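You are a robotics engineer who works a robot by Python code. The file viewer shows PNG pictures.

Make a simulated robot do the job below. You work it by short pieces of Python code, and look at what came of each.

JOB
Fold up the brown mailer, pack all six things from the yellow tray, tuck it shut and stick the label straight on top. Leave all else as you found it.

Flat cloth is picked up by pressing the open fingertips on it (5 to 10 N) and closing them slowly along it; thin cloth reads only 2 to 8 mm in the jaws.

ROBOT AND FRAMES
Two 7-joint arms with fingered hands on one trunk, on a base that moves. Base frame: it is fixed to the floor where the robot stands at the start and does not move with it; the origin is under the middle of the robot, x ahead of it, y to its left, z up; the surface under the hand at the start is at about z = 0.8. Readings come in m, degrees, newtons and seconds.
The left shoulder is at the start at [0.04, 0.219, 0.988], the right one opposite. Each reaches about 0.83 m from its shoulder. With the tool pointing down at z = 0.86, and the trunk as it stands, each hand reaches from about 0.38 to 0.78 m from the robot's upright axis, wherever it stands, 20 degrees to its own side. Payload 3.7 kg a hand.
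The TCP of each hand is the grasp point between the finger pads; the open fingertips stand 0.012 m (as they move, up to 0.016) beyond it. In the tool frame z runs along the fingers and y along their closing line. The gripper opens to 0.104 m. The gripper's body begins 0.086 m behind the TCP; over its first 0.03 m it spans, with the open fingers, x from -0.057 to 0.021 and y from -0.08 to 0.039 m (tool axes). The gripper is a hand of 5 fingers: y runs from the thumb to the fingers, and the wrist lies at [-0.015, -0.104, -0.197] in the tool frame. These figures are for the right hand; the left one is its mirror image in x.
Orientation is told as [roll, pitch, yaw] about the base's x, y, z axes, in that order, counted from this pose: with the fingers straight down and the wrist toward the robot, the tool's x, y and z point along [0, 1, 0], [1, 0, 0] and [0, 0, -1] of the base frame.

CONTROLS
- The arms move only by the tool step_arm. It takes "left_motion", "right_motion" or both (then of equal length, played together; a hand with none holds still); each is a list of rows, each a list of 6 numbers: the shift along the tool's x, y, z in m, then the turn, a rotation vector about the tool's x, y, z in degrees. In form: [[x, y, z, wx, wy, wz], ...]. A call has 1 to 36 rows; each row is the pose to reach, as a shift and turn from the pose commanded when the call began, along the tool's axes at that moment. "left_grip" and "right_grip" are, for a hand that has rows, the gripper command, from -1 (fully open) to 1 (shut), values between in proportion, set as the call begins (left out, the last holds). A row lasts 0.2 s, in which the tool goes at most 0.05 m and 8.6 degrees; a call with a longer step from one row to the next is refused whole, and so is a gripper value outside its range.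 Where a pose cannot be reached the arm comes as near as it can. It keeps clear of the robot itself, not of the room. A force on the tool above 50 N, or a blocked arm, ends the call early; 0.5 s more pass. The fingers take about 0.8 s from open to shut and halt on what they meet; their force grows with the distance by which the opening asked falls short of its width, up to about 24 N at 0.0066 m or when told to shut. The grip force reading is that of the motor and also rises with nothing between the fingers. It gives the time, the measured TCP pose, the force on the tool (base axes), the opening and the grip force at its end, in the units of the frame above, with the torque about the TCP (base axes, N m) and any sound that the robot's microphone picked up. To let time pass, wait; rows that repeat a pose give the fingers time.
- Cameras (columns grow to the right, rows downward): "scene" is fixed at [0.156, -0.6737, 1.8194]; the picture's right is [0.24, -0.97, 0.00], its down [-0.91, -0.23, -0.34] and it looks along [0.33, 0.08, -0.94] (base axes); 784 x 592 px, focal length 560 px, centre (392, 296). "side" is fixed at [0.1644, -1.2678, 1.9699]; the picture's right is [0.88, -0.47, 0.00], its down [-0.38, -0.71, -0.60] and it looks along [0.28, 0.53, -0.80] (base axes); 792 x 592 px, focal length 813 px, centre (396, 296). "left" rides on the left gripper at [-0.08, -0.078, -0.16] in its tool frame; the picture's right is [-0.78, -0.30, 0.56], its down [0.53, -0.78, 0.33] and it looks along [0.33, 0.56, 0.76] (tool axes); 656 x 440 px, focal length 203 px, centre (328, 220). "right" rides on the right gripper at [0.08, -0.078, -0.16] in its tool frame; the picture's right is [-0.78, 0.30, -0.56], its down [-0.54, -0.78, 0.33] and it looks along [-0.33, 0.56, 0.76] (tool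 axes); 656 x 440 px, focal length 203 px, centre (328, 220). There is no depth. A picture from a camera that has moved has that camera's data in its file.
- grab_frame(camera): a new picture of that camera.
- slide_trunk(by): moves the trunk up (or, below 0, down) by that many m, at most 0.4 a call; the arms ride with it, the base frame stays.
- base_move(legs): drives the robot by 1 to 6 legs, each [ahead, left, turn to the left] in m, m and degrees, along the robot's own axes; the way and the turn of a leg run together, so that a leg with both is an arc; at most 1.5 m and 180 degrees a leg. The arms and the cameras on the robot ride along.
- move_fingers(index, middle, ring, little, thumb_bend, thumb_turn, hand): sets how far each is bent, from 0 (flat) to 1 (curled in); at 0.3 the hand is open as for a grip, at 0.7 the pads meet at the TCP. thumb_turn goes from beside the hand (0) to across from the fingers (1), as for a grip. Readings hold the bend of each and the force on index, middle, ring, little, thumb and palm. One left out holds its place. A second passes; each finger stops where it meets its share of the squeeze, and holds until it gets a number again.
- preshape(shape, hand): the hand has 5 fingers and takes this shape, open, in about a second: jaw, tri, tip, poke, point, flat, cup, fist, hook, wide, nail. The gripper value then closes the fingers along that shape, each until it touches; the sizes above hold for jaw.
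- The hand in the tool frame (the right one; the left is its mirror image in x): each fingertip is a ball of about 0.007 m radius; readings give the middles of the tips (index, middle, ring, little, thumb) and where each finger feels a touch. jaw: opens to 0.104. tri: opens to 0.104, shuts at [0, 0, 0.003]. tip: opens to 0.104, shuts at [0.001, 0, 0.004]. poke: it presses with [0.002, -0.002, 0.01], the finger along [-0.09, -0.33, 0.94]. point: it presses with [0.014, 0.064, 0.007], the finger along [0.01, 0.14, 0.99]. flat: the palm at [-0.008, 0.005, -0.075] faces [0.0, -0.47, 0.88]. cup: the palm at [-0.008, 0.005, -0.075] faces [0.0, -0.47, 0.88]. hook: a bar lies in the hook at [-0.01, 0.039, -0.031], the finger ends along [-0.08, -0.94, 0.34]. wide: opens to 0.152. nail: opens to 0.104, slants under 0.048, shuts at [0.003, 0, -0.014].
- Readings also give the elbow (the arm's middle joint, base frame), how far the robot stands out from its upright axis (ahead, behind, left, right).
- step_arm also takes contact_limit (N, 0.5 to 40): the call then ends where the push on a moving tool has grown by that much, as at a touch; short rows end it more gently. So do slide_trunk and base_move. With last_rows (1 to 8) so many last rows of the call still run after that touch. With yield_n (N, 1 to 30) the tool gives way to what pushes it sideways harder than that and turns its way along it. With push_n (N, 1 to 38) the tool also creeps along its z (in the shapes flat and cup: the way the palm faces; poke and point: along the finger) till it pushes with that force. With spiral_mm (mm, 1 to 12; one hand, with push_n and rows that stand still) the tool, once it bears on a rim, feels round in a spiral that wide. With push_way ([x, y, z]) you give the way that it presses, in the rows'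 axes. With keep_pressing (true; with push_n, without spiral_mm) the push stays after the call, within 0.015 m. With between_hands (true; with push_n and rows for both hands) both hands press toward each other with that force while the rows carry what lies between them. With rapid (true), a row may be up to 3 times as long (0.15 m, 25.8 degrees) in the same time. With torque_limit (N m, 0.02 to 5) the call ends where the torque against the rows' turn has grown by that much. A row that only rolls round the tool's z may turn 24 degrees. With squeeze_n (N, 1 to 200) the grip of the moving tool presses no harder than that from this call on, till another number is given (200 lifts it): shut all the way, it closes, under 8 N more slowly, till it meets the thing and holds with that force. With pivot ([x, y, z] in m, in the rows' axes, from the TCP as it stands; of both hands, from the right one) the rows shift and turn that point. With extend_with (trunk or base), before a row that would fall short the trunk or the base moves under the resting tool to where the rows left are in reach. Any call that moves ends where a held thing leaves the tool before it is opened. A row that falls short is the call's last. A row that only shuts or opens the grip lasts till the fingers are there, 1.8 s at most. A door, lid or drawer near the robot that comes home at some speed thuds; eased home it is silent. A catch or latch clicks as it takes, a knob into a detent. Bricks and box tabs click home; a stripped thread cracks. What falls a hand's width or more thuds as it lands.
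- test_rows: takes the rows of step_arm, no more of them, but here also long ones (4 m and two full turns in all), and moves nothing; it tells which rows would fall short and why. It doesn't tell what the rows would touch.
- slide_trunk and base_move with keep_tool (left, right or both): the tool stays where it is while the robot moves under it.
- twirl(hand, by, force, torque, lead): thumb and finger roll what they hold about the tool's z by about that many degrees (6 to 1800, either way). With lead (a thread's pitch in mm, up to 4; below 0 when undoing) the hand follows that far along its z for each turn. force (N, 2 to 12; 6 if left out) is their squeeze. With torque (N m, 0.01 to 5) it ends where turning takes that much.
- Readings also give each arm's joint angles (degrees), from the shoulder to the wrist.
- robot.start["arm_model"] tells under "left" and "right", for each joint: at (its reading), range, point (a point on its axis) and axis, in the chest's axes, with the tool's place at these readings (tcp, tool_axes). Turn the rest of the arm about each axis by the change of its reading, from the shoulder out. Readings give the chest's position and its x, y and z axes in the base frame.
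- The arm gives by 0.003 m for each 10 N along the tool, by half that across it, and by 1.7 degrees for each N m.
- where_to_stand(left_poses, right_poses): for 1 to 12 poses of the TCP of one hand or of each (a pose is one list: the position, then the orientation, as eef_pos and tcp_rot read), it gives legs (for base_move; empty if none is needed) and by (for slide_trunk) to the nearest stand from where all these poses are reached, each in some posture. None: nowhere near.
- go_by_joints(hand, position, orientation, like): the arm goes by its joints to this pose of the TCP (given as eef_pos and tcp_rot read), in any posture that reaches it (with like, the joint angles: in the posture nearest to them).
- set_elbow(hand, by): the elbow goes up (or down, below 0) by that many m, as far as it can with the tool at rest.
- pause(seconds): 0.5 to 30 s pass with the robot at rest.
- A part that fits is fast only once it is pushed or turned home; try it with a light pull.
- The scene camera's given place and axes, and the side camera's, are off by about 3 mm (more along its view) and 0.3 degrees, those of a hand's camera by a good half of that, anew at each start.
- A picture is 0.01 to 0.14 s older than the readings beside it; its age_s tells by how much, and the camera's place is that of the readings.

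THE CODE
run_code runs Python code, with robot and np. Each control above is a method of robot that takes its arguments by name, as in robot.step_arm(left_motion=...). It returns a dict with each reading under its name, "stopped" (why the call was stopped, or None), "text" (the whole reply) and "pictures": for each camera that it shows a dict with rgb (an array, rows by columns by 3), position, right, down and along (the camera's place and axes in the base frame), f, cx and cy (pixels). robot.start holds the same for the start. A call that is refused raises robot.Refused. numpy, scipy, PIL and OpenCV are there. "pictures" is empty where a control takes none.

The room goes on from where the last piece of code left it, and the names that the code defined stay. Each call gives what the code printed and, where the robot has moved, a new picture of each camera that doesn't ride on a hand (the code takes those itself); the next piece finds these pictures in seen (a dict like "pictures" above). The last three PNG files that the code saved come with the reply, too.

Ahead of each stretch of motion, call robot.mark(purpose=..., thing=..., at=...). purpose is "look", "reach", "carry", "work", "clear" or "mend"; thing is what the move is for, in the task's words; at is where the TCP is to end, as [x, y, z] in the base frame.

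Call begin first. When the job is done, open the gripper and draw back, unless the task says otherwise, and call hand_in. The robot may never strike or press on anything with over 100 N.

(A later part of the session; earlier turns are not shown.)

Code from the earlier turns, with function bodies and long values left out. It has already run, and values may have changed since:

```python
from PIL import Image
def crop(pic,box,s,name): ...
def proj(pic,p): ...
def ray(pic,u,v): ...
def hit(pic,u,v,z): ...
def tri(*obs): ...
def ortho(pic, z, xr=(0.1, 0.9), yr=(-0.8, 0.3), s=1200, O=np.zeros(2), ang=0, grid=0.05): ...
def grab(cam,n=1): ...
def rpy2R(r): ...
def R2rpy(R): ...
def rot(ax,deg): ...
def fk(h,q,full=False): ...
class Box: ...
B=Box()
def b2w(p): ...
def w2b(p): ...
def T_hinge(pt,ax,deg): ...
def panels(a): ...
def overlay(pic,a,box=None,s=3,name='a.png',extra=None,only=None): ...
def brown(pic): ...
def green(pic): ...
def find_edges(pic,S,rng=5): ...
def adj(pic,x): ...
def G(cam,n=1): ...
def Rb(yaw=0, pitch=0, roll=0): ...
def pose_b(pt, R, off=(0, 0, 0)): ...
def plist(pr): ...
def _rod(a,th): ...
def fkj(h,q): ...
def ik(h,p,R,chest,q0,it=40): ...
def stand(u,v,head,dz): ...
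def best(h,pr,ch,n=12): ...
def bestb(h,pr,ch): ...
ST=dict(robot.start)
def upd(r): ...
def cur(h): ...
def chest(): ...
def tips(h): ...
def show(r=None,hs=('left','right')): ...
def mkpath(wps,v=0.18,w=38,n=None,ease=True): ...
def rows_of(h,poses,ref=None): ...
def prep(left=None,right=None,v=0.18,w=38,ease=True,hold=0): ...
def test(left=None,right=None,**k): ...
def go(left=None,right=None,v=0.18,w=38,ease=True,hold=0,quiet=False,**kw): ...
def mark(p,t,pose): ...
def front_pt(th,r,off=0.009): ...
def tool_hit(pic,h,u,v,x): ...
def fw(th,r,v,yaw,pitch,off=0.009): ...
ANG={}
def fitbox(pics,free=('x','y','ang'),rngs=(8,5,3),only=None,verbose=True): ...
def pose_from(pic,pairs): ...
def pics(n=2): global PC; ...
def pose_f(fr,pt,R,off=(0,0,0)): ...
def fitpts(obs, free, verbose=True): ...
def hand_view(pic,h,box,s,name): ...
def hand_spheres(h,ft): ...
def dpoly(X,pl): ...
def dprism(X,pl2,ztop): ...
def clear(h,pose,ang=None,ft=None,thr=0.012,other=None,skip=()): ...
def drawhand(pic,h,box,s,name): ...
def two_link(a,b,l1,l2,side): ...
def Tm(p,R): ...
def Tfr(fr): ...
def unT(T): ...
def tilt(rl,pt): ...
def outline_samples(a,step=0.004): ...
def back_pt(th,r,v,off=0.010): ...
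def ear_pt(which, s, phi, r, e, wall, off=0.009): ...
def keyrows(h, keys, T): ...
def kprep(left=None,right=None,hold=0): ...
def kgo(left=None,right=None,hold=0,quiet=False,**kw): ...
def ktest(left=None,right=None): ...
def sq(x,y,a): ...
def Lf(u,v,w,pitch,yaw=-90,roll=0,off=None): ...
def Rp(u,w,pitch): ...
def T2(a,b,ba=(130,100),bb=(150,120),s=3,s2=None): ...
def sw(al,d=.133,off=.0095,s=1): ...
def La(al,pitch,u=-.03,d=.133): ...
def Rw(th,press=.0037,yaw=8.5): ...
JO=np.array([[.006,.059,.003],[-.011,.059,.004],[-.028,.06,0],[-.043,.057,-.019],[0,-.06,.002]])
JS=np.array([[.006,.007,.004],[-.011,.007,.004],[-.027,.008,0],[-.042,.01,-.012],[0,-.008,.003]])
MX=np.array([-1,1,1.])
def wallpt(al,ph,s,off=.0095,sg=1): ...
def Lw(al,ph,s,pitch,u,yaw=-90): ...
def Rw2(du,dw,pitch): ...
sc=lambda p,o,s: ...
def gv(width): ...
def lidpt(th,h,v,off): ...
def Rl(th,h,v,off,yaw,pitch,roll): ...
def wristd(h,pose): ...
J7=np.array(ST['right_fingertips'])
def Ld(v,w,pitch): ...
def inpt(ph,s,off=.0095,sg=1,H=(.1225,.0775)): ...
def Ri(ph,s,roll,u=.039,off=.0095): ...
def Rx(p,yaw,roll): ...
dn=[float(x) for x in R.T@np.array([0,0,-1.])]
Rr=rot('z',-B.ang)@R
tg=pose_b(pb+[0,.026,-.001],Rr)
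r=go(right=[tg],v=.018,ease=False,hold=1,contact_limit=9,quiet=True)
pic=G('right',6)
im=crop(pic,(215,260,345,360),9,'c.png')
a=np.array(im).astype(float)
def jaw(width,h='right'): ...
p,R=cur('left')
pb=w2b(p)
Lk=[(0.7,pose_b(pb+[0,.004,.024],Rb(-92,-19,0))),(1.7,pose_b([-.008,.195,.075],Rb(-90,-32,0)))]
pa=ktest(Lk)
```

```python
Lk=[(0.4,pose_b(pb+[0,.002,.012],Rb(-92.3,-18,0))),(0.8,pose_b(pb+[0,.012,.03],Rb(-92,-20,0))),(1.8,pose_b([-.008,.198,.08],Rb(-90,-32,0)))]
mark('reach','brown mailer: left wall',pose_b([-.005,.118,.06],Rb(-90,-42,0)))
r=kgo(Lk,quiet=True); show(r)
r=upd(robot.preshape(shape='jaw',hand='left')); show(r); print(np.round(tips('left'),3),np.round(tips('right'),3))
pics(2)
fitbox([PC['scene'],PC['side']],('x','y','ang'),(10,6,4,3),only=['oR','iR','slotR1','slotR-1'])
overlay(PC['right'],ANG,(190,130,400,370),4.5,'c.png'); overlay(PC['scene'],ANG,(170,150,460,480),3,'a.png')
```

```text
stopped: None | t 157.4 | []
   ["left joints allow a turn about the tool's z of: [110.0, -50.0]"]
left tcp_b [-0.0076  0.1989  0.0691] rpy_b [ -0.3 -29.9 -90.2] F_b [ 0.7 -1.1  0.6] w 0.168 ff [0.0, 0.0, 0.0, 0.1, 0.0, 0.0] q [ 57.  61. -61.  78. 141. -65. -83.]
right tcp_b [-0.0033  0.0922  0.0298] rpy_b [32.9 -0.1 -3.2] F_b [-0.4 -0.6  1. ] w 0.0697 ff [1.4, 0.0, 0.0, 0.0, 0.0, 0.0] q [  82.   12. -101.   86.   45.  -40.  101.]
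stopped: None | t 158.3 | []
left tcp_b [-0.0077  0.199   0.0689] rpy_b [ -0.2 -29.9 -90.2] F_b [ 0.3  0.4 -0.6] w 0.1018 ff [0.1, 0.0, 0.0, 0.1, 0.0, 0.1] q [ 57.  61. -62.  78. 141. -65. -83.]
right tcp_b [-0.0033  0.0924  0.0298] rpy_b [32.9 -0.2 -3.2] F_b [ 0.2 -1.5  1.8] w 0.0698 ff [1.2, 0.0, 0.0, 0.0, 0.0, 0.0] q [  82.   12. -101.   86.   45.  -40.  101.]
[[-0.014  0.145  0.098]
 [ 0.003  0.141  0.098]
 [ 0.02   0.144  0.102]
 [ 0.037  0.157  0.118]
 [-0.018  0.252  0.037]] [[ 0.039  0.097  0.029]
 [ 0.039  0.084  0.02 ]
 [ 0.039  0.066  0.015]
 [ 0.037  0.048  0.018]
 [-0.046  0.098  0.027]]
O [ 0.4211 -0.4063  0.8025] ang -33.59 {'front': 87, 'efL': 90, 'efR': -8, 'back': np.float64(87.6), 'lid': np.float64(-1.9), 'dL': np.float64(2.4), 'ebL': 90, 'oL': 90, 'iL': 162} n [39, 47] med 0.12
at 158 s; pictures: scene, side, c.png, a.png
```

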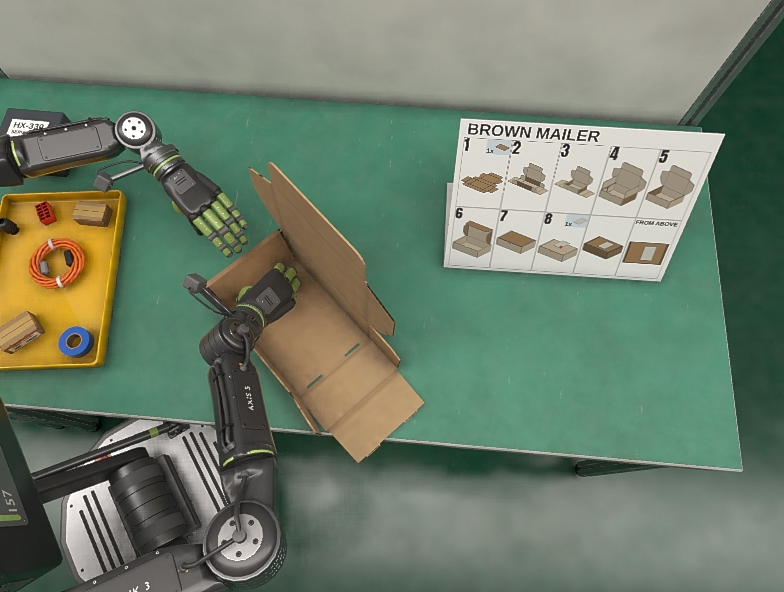

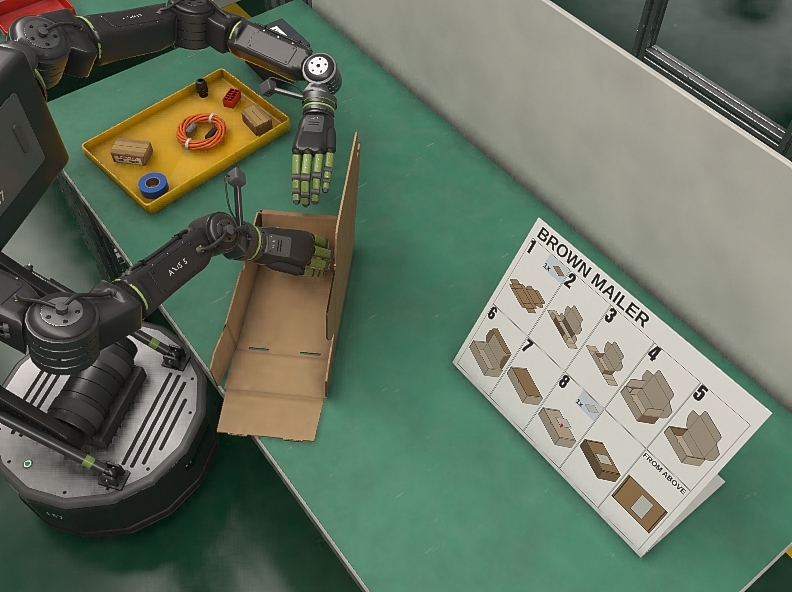

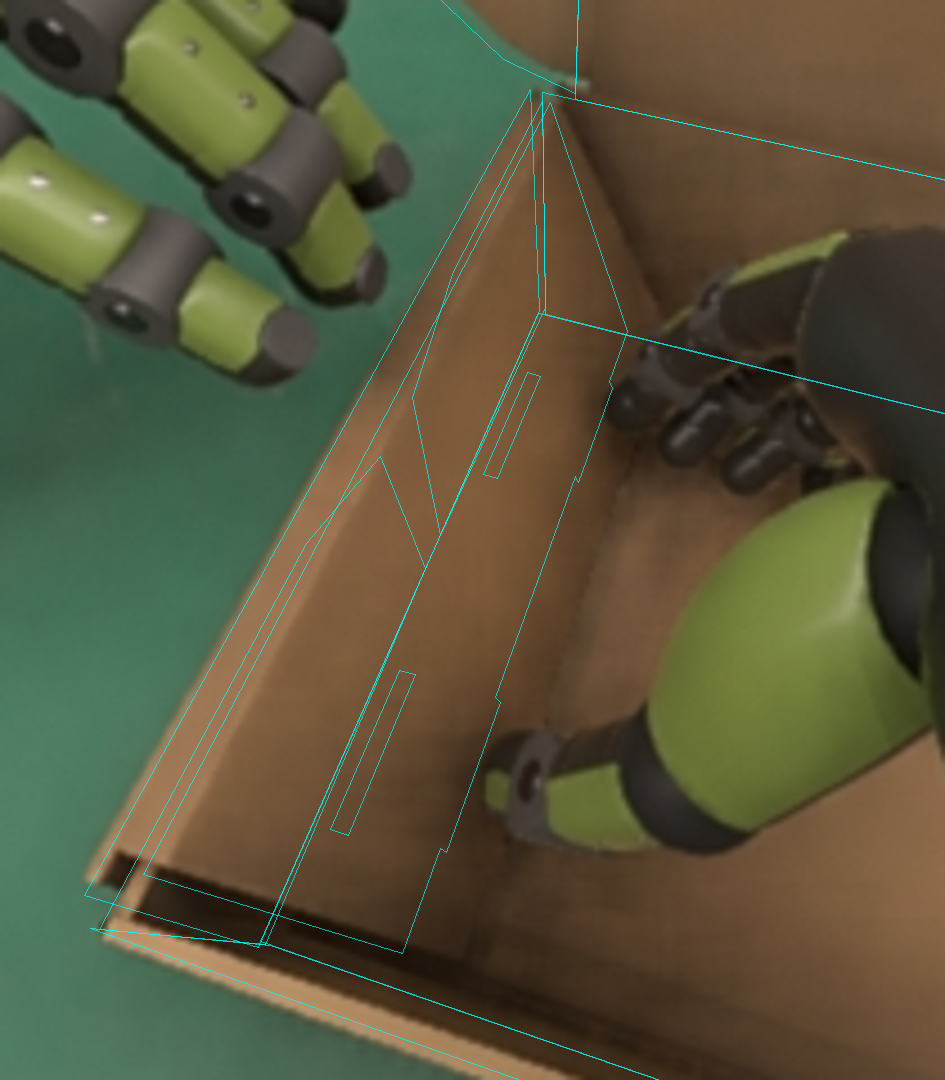

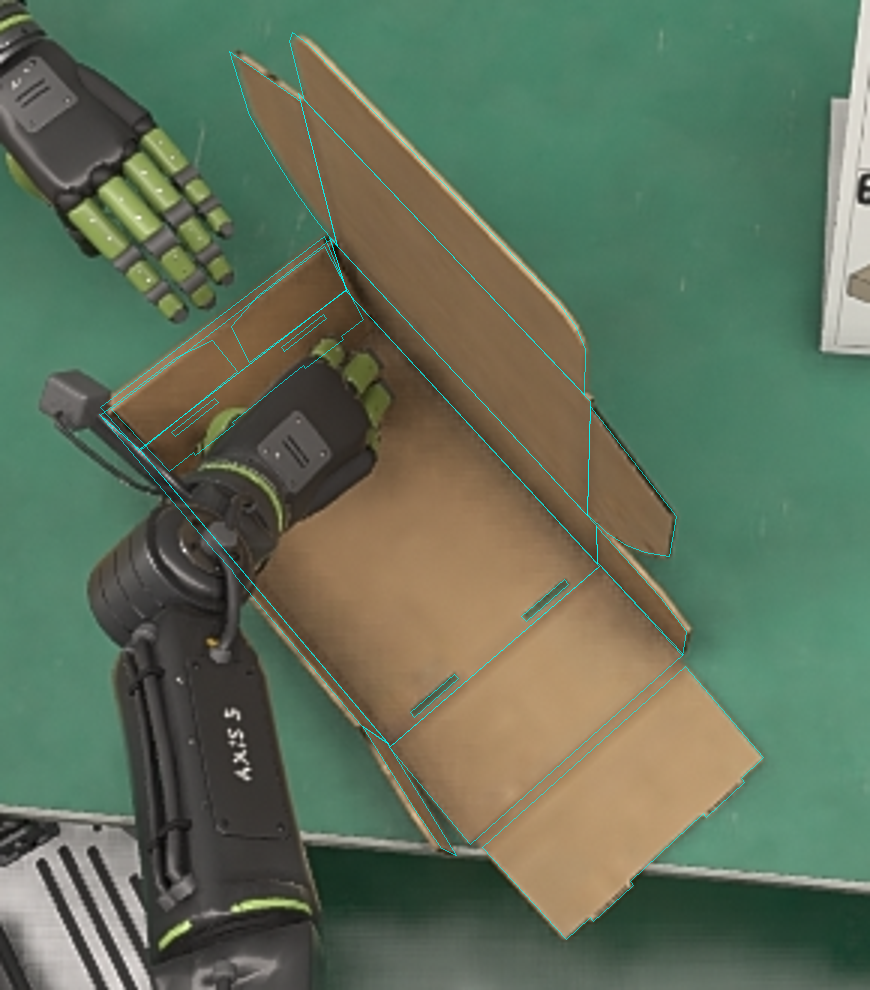

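```python
ANG.update(iL=153)
JB=jaw(.038,'left')
Lb=pose_b([-.005,.1378,.04],Rb(-90,-45,0),JB[4])
print(np.round(w2b(Lb[0]+JB@Lb[1].T),3))
for roll,pit,yaw,w in((33,0,-3,.03),(42,0,-3,.032),(48,0,-3,.035),(48,5,-6,.035)):
    q=pose_b([-.046,.1135,w],Rb(yaw,pit,roll),J7[4])
    print(roll,pit,np.round(w2b(q[0]+J7@q[1].T),3).tolist(),clear('right',q,{**ANG,'iL':180},ft=J7,other=(Lb,JB),skip=('efL','ebL','oL')))
Lk=[(0.5,pose_b([-.007,.178,.078],Rb(-90,-35,0))),(1.1,pose_b([-.005,.145,.08],Rb(-90,-42,0))),(1.9,(Lb[0]+rot('z',B.ang)@[0,.002,0],Lb[1]))]
pa=ktest(Lk)
for q in pa['left']: print(np.round(w2b(q[0]),3),clear('left',q,ANG,ft=JB,other=(cur('right'),None),skip=('efL','ebL')))
```

```text
[[-0.011  0.1    0.077]
 [ 0.006  0.099  0.077]
 [ 0.022  0.101  0.08 ]
 [ 0.037  0.112  0.09 ]
 [-0.005  0.138  0.04 ]]
33 0 [[0.039, 0.115, 0.032], [0.038, 0.1, 0.024], [0.038, 0.084, 0.017], [0.037, 0.066, 0.021], [-0.046, 0.114, 0.03]] base:{'ringtip': 8, 'littletip': 12} iL:{'indextip': -2, 'thumbtip': -1, 'thumb': 3} other:{'index': 3, 'thumb': 5, 'palm': 8}
42 0 [[0.039, 0.114, 0.035], [0.038, 0.101, 0.024], [0.038, 0.086, 0.015], [0.037, 0.068, 0.016], [-0.046, 0.114, 0.032]] table:{'ringtip': 11, 'littletip': 11} base:{'ringtip': 7, 'littletip': 7} iL:{'indextip': -1, 'thumbtip': -1, 'thumb': 5} other:{'index': 10, 'thumb': 12, 'palm': 19}
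48 0 [[0.039, 0.114, 0.039], [0.038, 0.102, 0.027], [0.038, 0.088, 0.016], [0.037, 0.07, 0.015], [-0.046, 0.114, 0.035]] table:{'littletip': 10, 'ringtip': 11} base:{'littletip': 6, 'ringtip': 7} front:{'flange': 10} iL:{'indextip': -1, 'thumbtip': -1, 'thumb': 6} other:{'index': 13, 'thumb': 16, 'palm': 26}
48 5 [[0.039, 0.115, 0.034], [0.037, 0.103, 0.022], [0.037, 0.089, 0.011], [0.036, 0.071, 0.01], [-0.046, 0.114, 0.035]] table:{'littletip': 5, 'ringtip': 6, 'little': 11} base:{'littletip': 1, 'ringtip': 2, 'little': 7} iL:{'indextip': -2, 'thumbtip': -1, 'thumb': 6} other:{'thumb': 14, 'index': 15, 'palm': 26}
9 rows: every row is in reach
left fingertips at the last pose, as now bent (base frame): [[0.455, -0.335, 0.907], [0.467, -0.347, 0.908], [0.483, -0.354, 0.912], [0.507, -0.349, 0.923], [0.499, -0.26, 0.821]]
[-0.009  0.187  0.072] 
[-0.008  0.181  0.077] 
[-0.006  0.174  0.079] 
[-0.006  0.162  0.079] oL:{'middletip': 10, 'indextip': 11}
[-0.005  0.15   0.08 ] oL:{'middletip': 8, 'indextip': 9, 'ringtip': 12} iL:{'middletip': 8, 'indextip': 8, 'ringtip': 12}
[-0.005  0.141  0.079] oL:{'middletip': 10, 'indextip': 10} iL:{'middletip': 7, 'indextip': 7, 'ringtip': 10}
[-0.005  0.133  0.074] oL:{'indextip': 11, 'middletip': 11} iL:{'middletip': 6, 'indextip': 6, 'ringtip': 8}
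[-0.005  0.127  0.067] oL:{'thumbtip': 7} iL:{'ringtip': 7, 'indextip': 8, 'middletip': 8}
[-0.005  0.123  0.062] oL:{'thumbtip': 3, 'littletip': 11} iL:{'littletip': 6, 'ringtip': 8, 'indextip': 9} other:{'indextip': 28, 'index': 28, 'ringtip': 29}
at 158 s; pictures: scene, side
```

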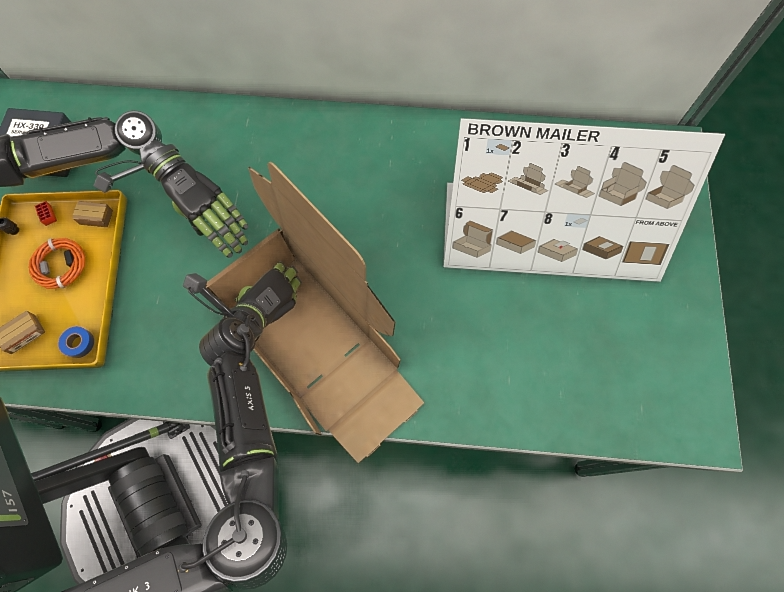

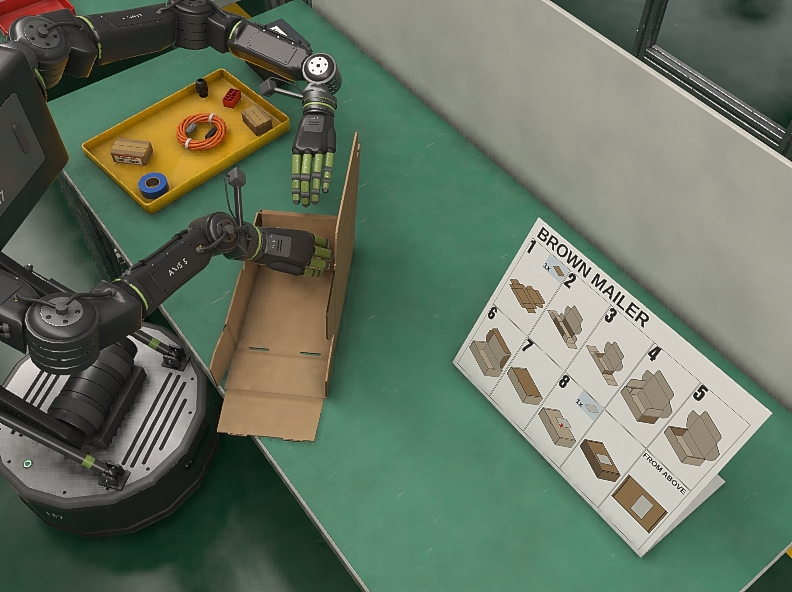

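```python
th=tips('right')[4]; print(th)
Rk=[(1.9,pose_b([-.046,th[1]+.006,.030],Rb(-3,0,41),J7[4]))]
r=kgo(Lk,Rk,left_grip=gv(.038),quiet=True); show(r); print(np.round(tips('left'),3),np.round(tips('right'),3))
tg=pose_b([-.046,.124,.030],Rb(-3,0,42),J7[4])
mark('work','brown mailer: left inner wall',tg)
r=go(right=[tg],v=.02,ease=False,hold=2,contact_limit=22,quiet=True); show(r); print(np.round(tips('left'),3),np.round(tips('right'),3))
pics(2)
fitbox([PC['scene'],PC['side']],('x','y','ang'),(10,6,4,3),only=['oR','iR','slotR1','slotR-1'])
overlay(PC['right'],None,(150,100,400,370),4,'c.png'); overlay(PC['scene'],ANG,(170,150,460,480),3,'a.png')
```

```text
[-0.04542049  0.08729126  0.02746602]
stopped: None | t 160.6 | []
   ["left joints allow a turn about the tool's z of: [100.0, -60.0]", "right joints allow a turn about the tool's z of: [110.0, -100.0]"]
left tcp_b [-0.006   0.1241  0.0647] rpy_b [ -0.3 -44.9 -89.5] F_b [0.5 4.2 1.7] w 0.0367 ff [0.1, 0.1, 0.0, 0.0, 4.0, 0.1] q [ 45.  49. -48.  73. 145. -65. -90.]
right tcp_b [-0.0037  0.09    0.0324] rpy_b [41.4  0.5 -2.7] F_b [ 0.5 -1.3  1.5] w 0.0698 ff [0.6, 0.1, 0.0, 0.0, 0.9, 0.0] q [ 77.  14. -98.  87.  40. -35. 105.]
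[[-0.011  0.102  0.079]
 [ 0.005  0.103  0.08 ]
 [ 0.022  0.106  0.083]
 [ 0.037  0.112  0.094]
 [-0.006  0.142  0.043]] [[ 0.038  0.096  0.033]
 [ 0.038  0.083  0.022]
 [ 0.038  0.067  0.013]
 [ 0.037  0.048  0.014]
 [-0.047  0.094  0.031]]
stopped: None | t 163.1 | [('left_mean force', [8.79, 12.23, 3.93]), ('right_mean force', [-9.99, -13.58, 3.06])]
   ["right joints allow a turn about the tool's z of: [100.0, -100.0]"]
left tcp_b [-0.004   0.1303  0.0657] rpy_b [ -0.1 -44.1 -89.3] F_b [-0.1 16.3  2.5] w 0.038 ff [0.0, 0.1, 0.0, 0.0, 16.3, 0.0] q [ 45.  50. -48.  73. 144. -65. -89.]
right tcp_b [-0.0018  0.1097  0.0322] rpy_b [41.2  0.1 -3.8] F_b [  0.8 -16.4   2.6] w 0.0722 ff [7.5, 0.1, 0.0, 0.0, 9.0, 0.0] q [ 76.  10. -96.  85.  38. -38. 106.]
[[-0.009  0.108  0.08 ]
 [ 0.007  0.109  0.081]
 [ 0.024  0.112  0.084]
 [ 0.039  0.118  0.094]
 [-0.004  0.149  0.043]] [[ 0.04   0.114  0.033]
 [ 0.04   0.102  0.022]
 [ 0.04   0.085  0.014]
 [ 0.038  0.067  0.014]
 [-0.046  0.113  0.029]]
O [ 0.4295 -0.395   0.8025] ang -33.87 {'front': 87, 'efL': 90, 'efR': -8, 'back': np.float64(87.6), 'lid': np.float64(-1.9), 'dL': np.float64(2.4), 'ebL': 90, 'oL': 90, 'iL': 153} n [43, 50] med 0.28
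at 165 s; pictures: scene, side, c.png, a.png
```

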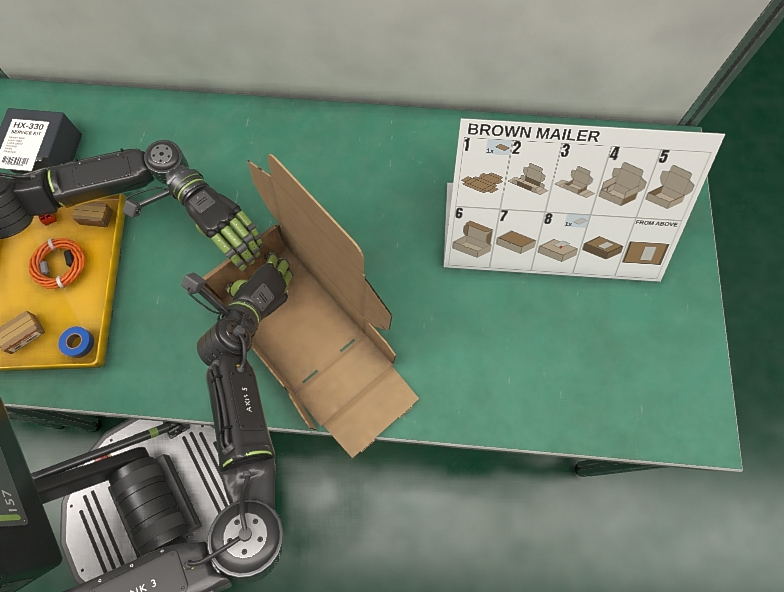

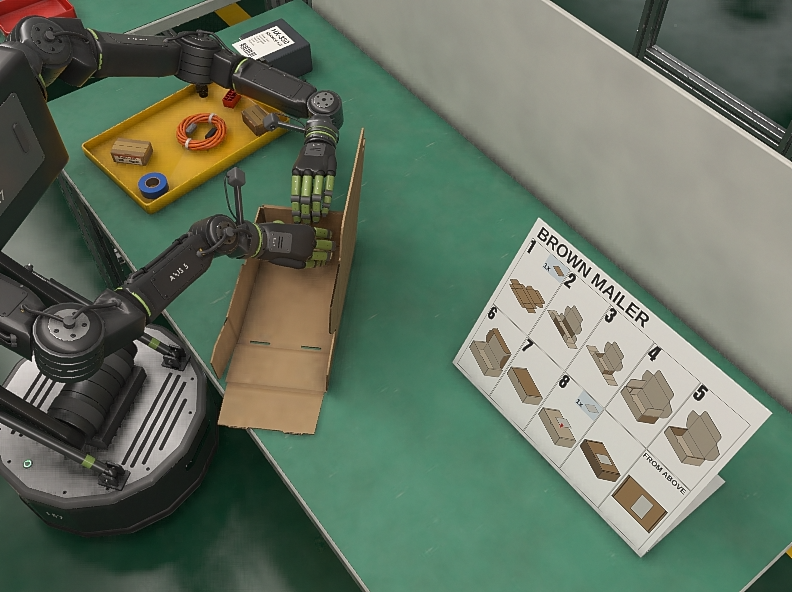

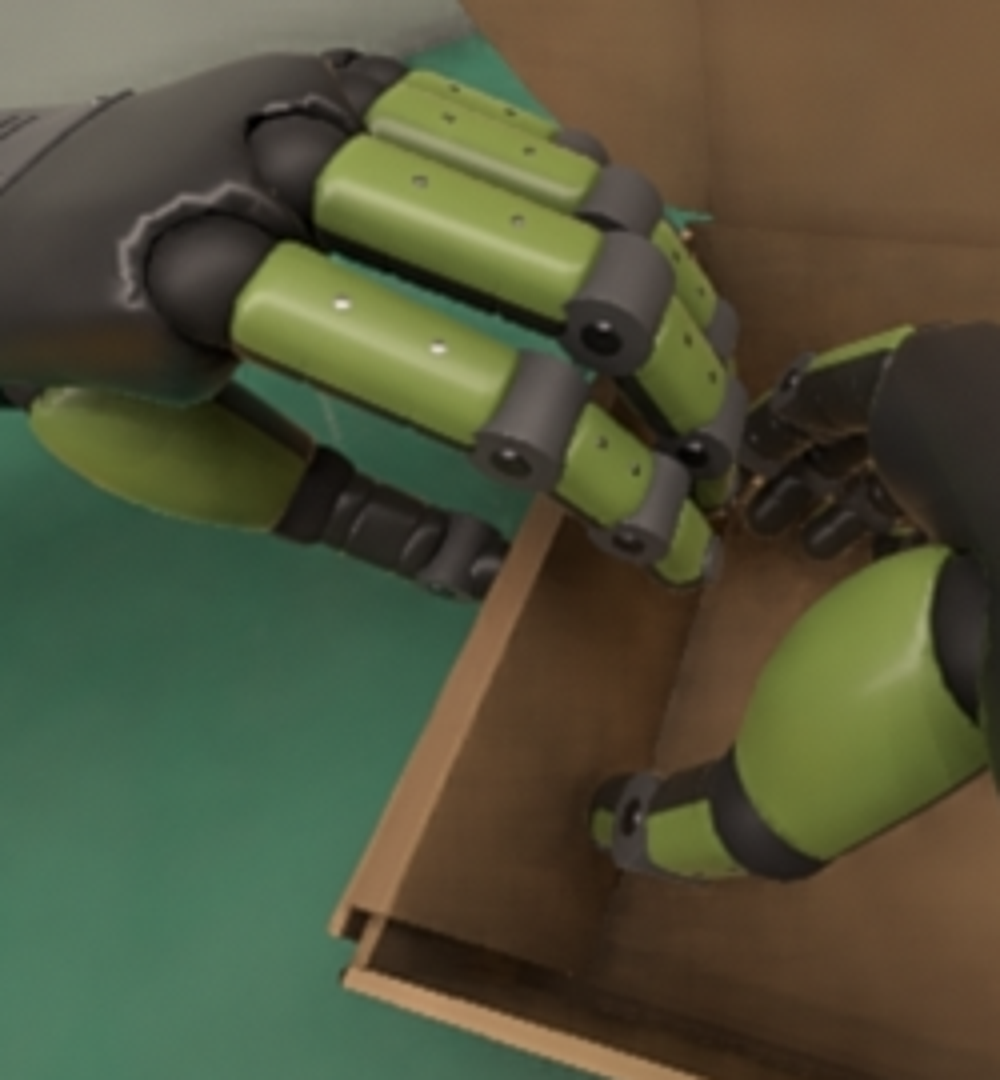

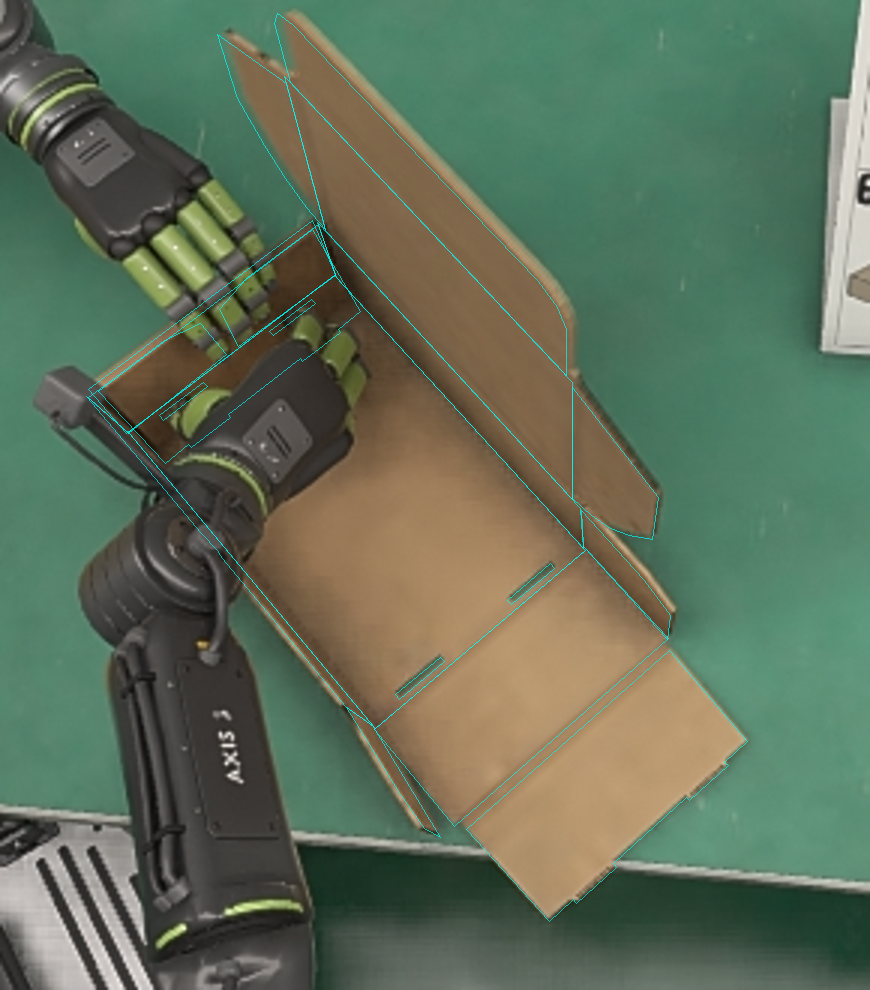

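```python
r=upd(robot.pause(0.5)); show(r); print(np.round(tips('left'),4),np.round(tips('right'),4))
pics(6); pic=PC['right']
fitbox([PC['scene'],PC['side']],('x','y','ang'),(4,3),only=['oR','iR','slotR1','slotR-1'])
def gam(name,g=.6):
    a=np.array(Image.open(name)).astype(float); Image.fromarray(np.clip((a/a.max())**g*255,0,255).astype(np.uint8)).save(name)
crop(pic,(225,220,355,365),8,'c.png'); gam('c.png')
ANG['iL']=166; overlay(pic,ANG,(225,220,355,365),8,'b.png'); gam('b.png')
crop(PC['scene'],(195,215,305,325),9,'a.png'); gam('a.png')
```

```text
Traceback (most recent call last):
  File "code85", line 1, in <module>
    r=upd(robot.pause(0.5)); show(r); print(np.round(tips('left'),4),np.round(tips('right'),4))
          ~~~~~~~~~~~^^^^^
TypeError: Robot.__getattr__.<locals>.call() takes 0 positional arguments but 1 was given
at 165 s; pictures: none, as the robot has not moved
```

```python
r=upd(robot.pause(seconds=0.5)); show(r); print(np.round(tips('left'),4),np.round(tips('right'),4))
pics(6); pic=PC['right']
fitbox([PC['scene'],PC['side']],('x','y','ang'),(4,3),only=['oR','iR','slotR1','slotR-1'])
def gam(name,g=.6):
    a=np.array(Image.open(name)).astype(float); Image.fromarray(np.clip((a/a.max())**g*255,0,255).astype(np.uint8)).save(name)
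crop(pic,(225,220,355,365),8,'c.png'); gam('c.png')
ANG['iL']=166; overlay(pic,ANG,(225,220,355,365),8,'b.png'); gam('b.png')
crop(PC['scene'],(195,215,305,325),9,'a.png'); gam('a.png')
```

```text
stopped: None | t 165.7 | [('left_mean force', [8.67, 11.66, -0.41]), ('right_mean force', [-7.76, -11.12, 1.61])]
left tcp_b [-0.0062  0.1141  0.0623] rpy_b [ -0.3 -44.2 -88.9] F_b [ 0.3 14.9 -1.4] w 0.0363 ff [0.0, 0.0, 0.1, 0.0, 14.3, 0.1] q [ 45.  50. -48.  73. 144. -65. -90.]
right tcp_b [-0.0022  0.0971  0.0311] rpy_b [41.3 -0.3 -3. ] F_b [ -0.5 -14.2   1. ] w 0.0693 ff [5.4, 0.0, 0.0, 0.1, 8.1, 0.0] q [ 76.  11. -96.  85.  37. -37. 107.]
[[-0.0112  0.0922  0.0768]
 [ 0.005   0.093   0.0776]
 [ 0.022   0.0961  0.0804]
 [ 0.0366  0.1021  0.091 ]
 [-0.0061  0.1319  0.0413]] [[ 0.0399  0.1024  0.0322]
 [ 0.0402  0.0902  0.0211]
 [ 0.04    0.0735  0.0127]
 [ 0.0385  0.0553  0.0135]
 [-0.0456  0.1013  0.0286]]
O [ 0.4283 -0.3964  0.8025] ang -34.06 {'front': 87, 'efL': 90, 'efR': -8, 'back': np.float64(87.6), 'lid': np.float64(-1.9), 'dL': np.float64(2.4), 'ebL': 90, 'oL': 90, 'iL': 153} n [39, 50] med 0.11
at 166 s; pictures: scene, side, c.png, b.png, a.png
```

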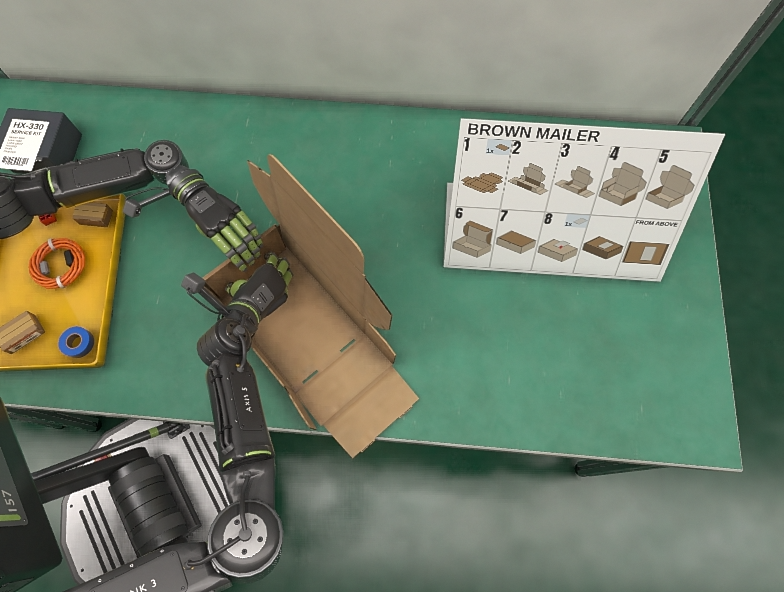

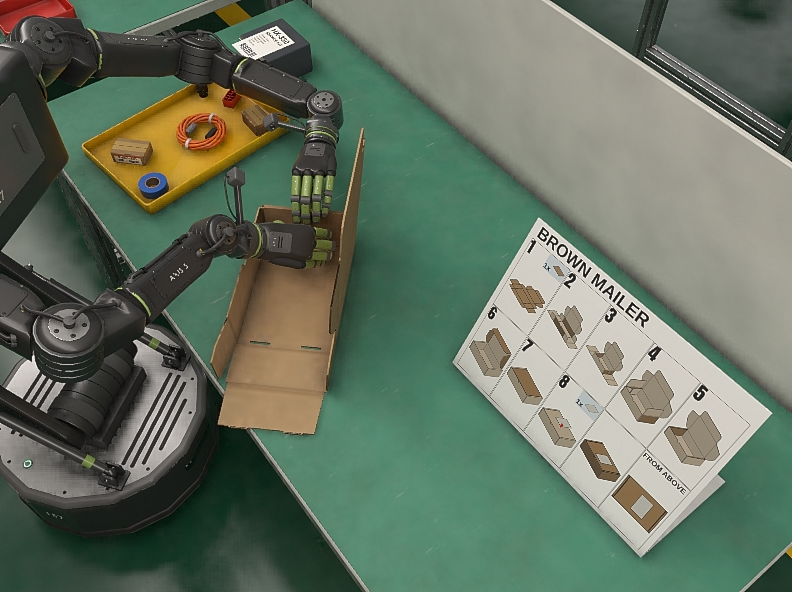

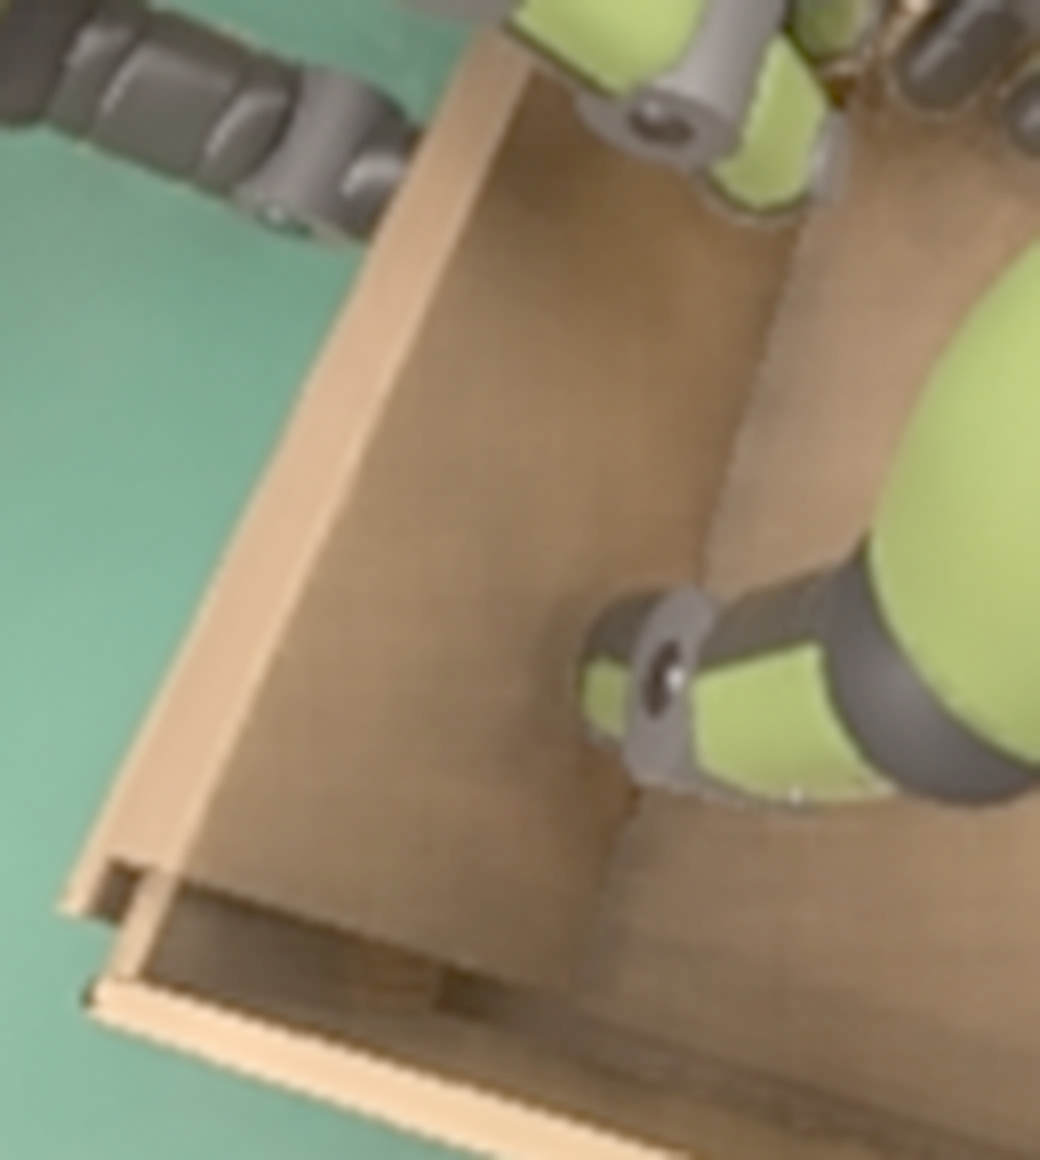

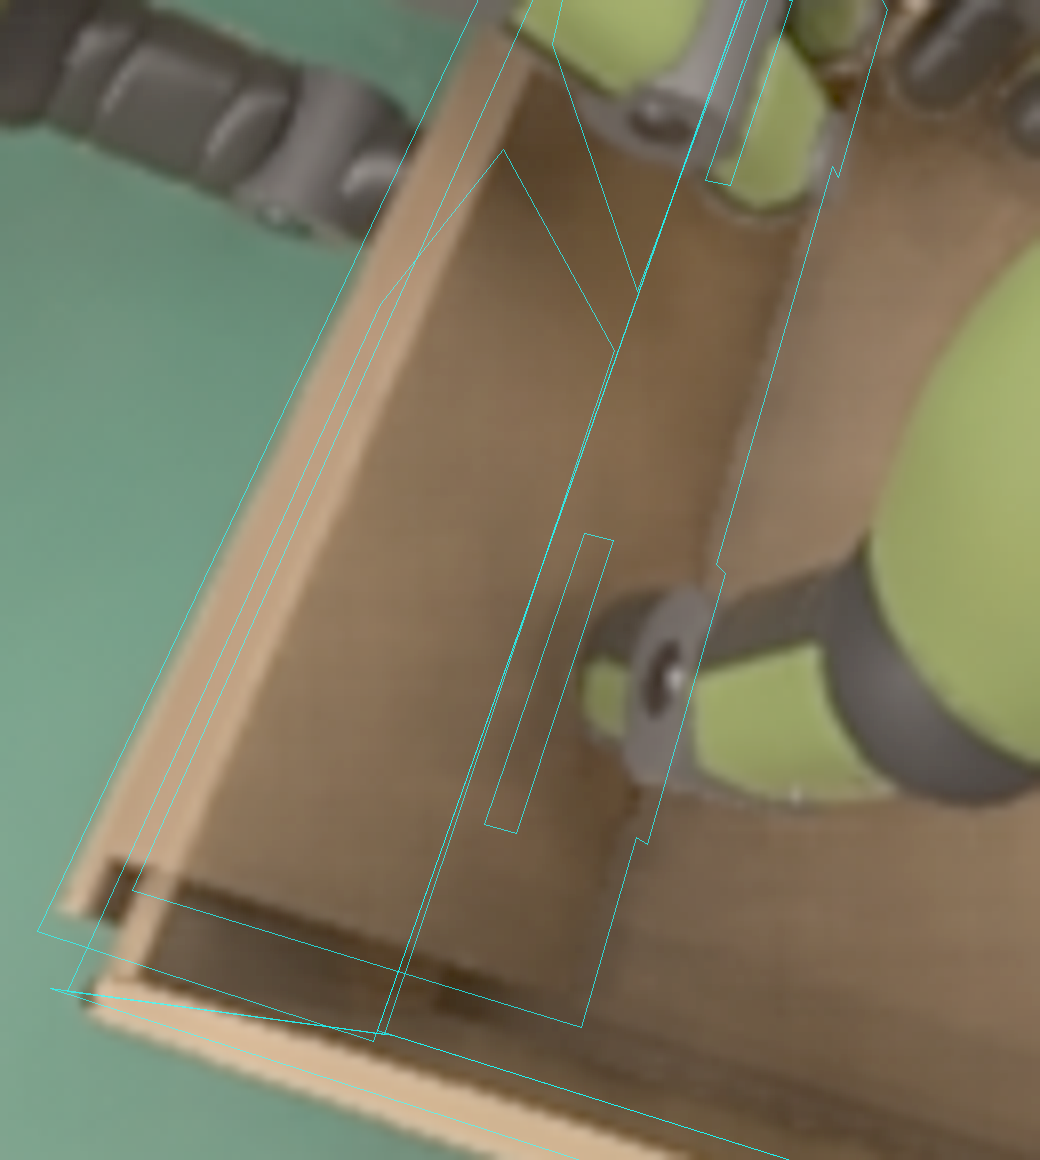

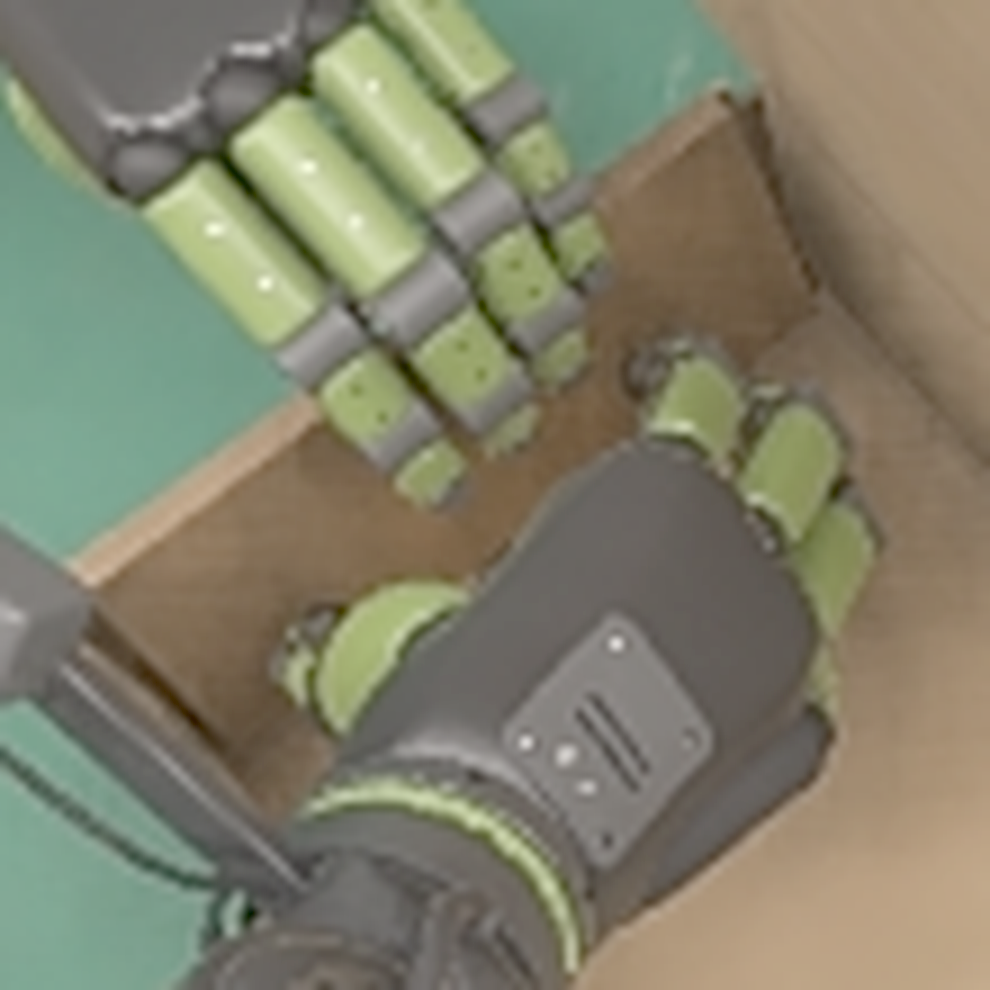

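```python
def sh(h,d): p,R=cur(h); return p+rot('z',B.ang)@np.array(d,float),R
mark('work','brown mailer: left inner wall',sh('right',[0,.012,.01]))
r=kgo([(1.6,sh('left',[0,-.004,-.003]))],[(1.6,sh('right',[0,.012,.010]))],hold=2); print(np.round(tips('left')[4],4),np.round(tips('right')[[0,4]],4))
pics(3); pic=PC['right']
fitbox([PC['scene'],PC['side']],('x','y','ang'),(6,4,3),only=['oR','iR','slotR1','slotR-1'])
crop(pic,(215,220,355,375),7,'c.png'); gam('c.png'); print(np.round(tips('left')[4],4),np.round(tips('right')[[0,4]],4))
```

```text
stopped: None | t 168.2 | [('left_mean force', [11.23, 15.23, 6.7]), ('right_mean force', [-11.72, -16.07, -6.74])]
   ["left joints allow a turn about the tool's z of: [100.0, -60.0]", "right joints allow a turn about the tool's z of: [100.0, -100.0]"]
left tcp_b [-0.0042  0.1157  0.0644] rpy_b [ -0.1 -44.2 -88.8] F_b [-0.4 19.5  7.3] w 0.0377 ff [0.1, 0.0, 0.0, 0.0, 19.3, 0.0] q [ 45.  49. -48.  73. 144. -65. -90.]
right tcp_b [-0.0028  0.106   0.0353] rpy_b [40.6  0.2 -3.5] F_b [ -1.2 -19.4  -7.3] w 0.069 ff [11.1, 0.1, 0.0, 0.0, 8.9, 0.0] q [ 77.   9. -96.  84.  38. -39. 108.]
[-0.0043  0.1326  0.0447] [[ 0.0385  0.1099  0.0352]
 [-0.0455  0.1102  0.0328]]
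O [ 0.4292 -0.397   0.8025] ang -34.6 {'front': 87, 'efL': 90, 'efR': -8, 'back': np.float64(87.6), 'lid': np.float64(-1.9), 'dL': np.float64(2.4), 'ebL': 90, 'oL': 90, 'iL': 166} n [39, 46] med 0.1
[-0.0067  0.1326  0.0447] [[ 0.0363  0.1102  0.0352]
 [-0.0477  0.1098  0.0328]]
at 168 s; pictures: scene, side, c.png
```

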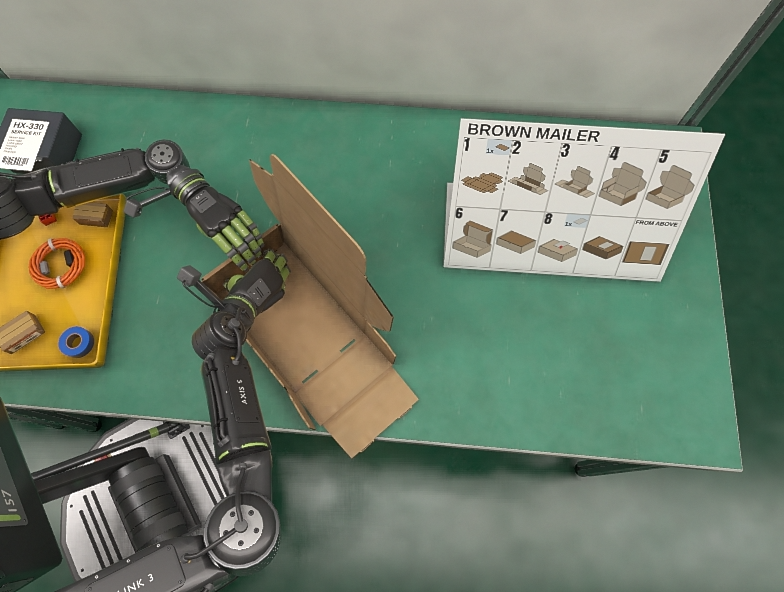

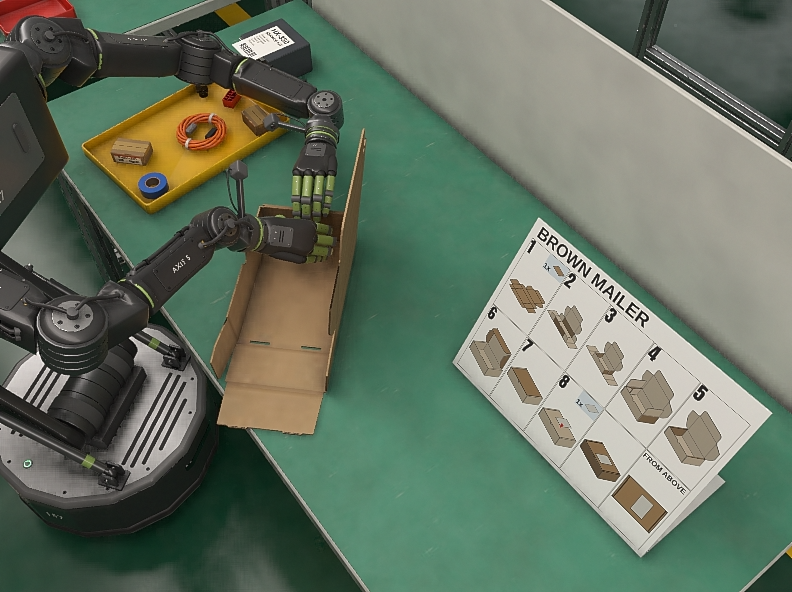

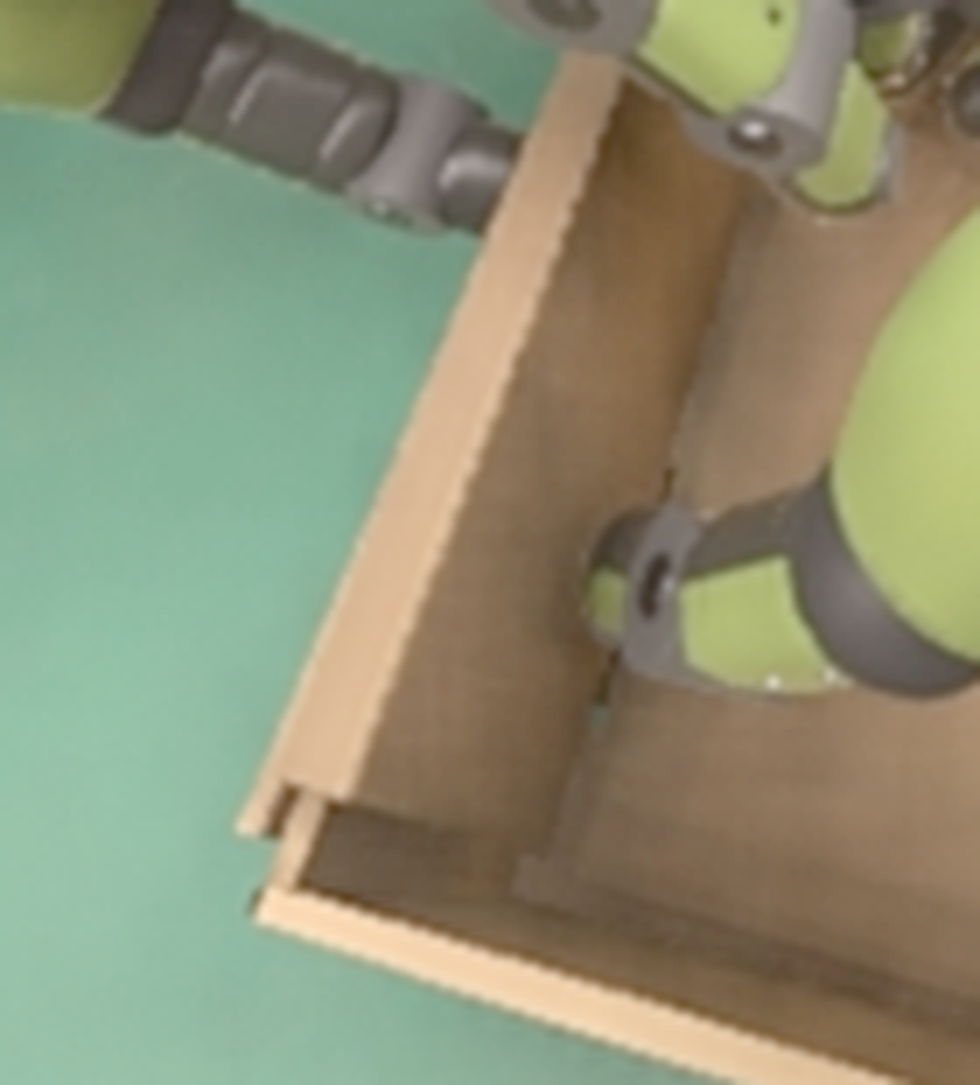

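```python
mark('work','brown mailer: left inner wall, down into its slots',sh('right',[0,0,-.008]))
r=kgo([(1.4,sh('left',[0,0,.002]))],[(1.4,sh('right',[0,0,-.020]))],hold=2); print(np.round(tips('left')[4],4),np.round(tips('right'),4))
pics(3); pic=PC['right']
crop(pic,(215,220,355,375),7,'c.png'); gam('c.png')
```

```text
stopped: None | t 170.5 | [('left_mean force', [11.33, 14.89, 2.36]), ('right_mean force', [-14.72, -17.84, 9.94])]
   ["left joints allow a turn about the tool's z of: [100.0, -60.0]", "right joints allow a turn about the tool's z of: [90.0, -100.0]", 'heard: click, click']
left tcp_b [-0.0071  0.1151  0.0628] rpy_b [ -0.1 -43.9 -88.2] F_b [ 0.3 19.4  1.6] w 0.0375 ff [0.0, 0.0, 0.0, 0.0, 18.9, 0.0] q [ 45.  49. -48.  73. 144. -65. -90.]
right tcp_b [-0.004   0.1076  0.0267] rpy_b [41.4 -0.5 -2.7] F_b [ -1.2 -22.8  10. ] w 0.0725 ff [9.2, 0.0, 2.7, 0.1, 12.6, 0.0] q [ 75.   9. -96.  83.  36. -37. 107.]
[-0.0076  0.1336  0.0412] [[ 0.0387  0.1124  0.0284]
 [ 0.0384  0.1009  0.0168]
 [ 0.0379  0.0855  0.0086]
 [ 0.0369  0.066   0.0092]
 [-0.048   0.1102  0.0232]]
at 170 s; pictures: scene, side, c.png
```

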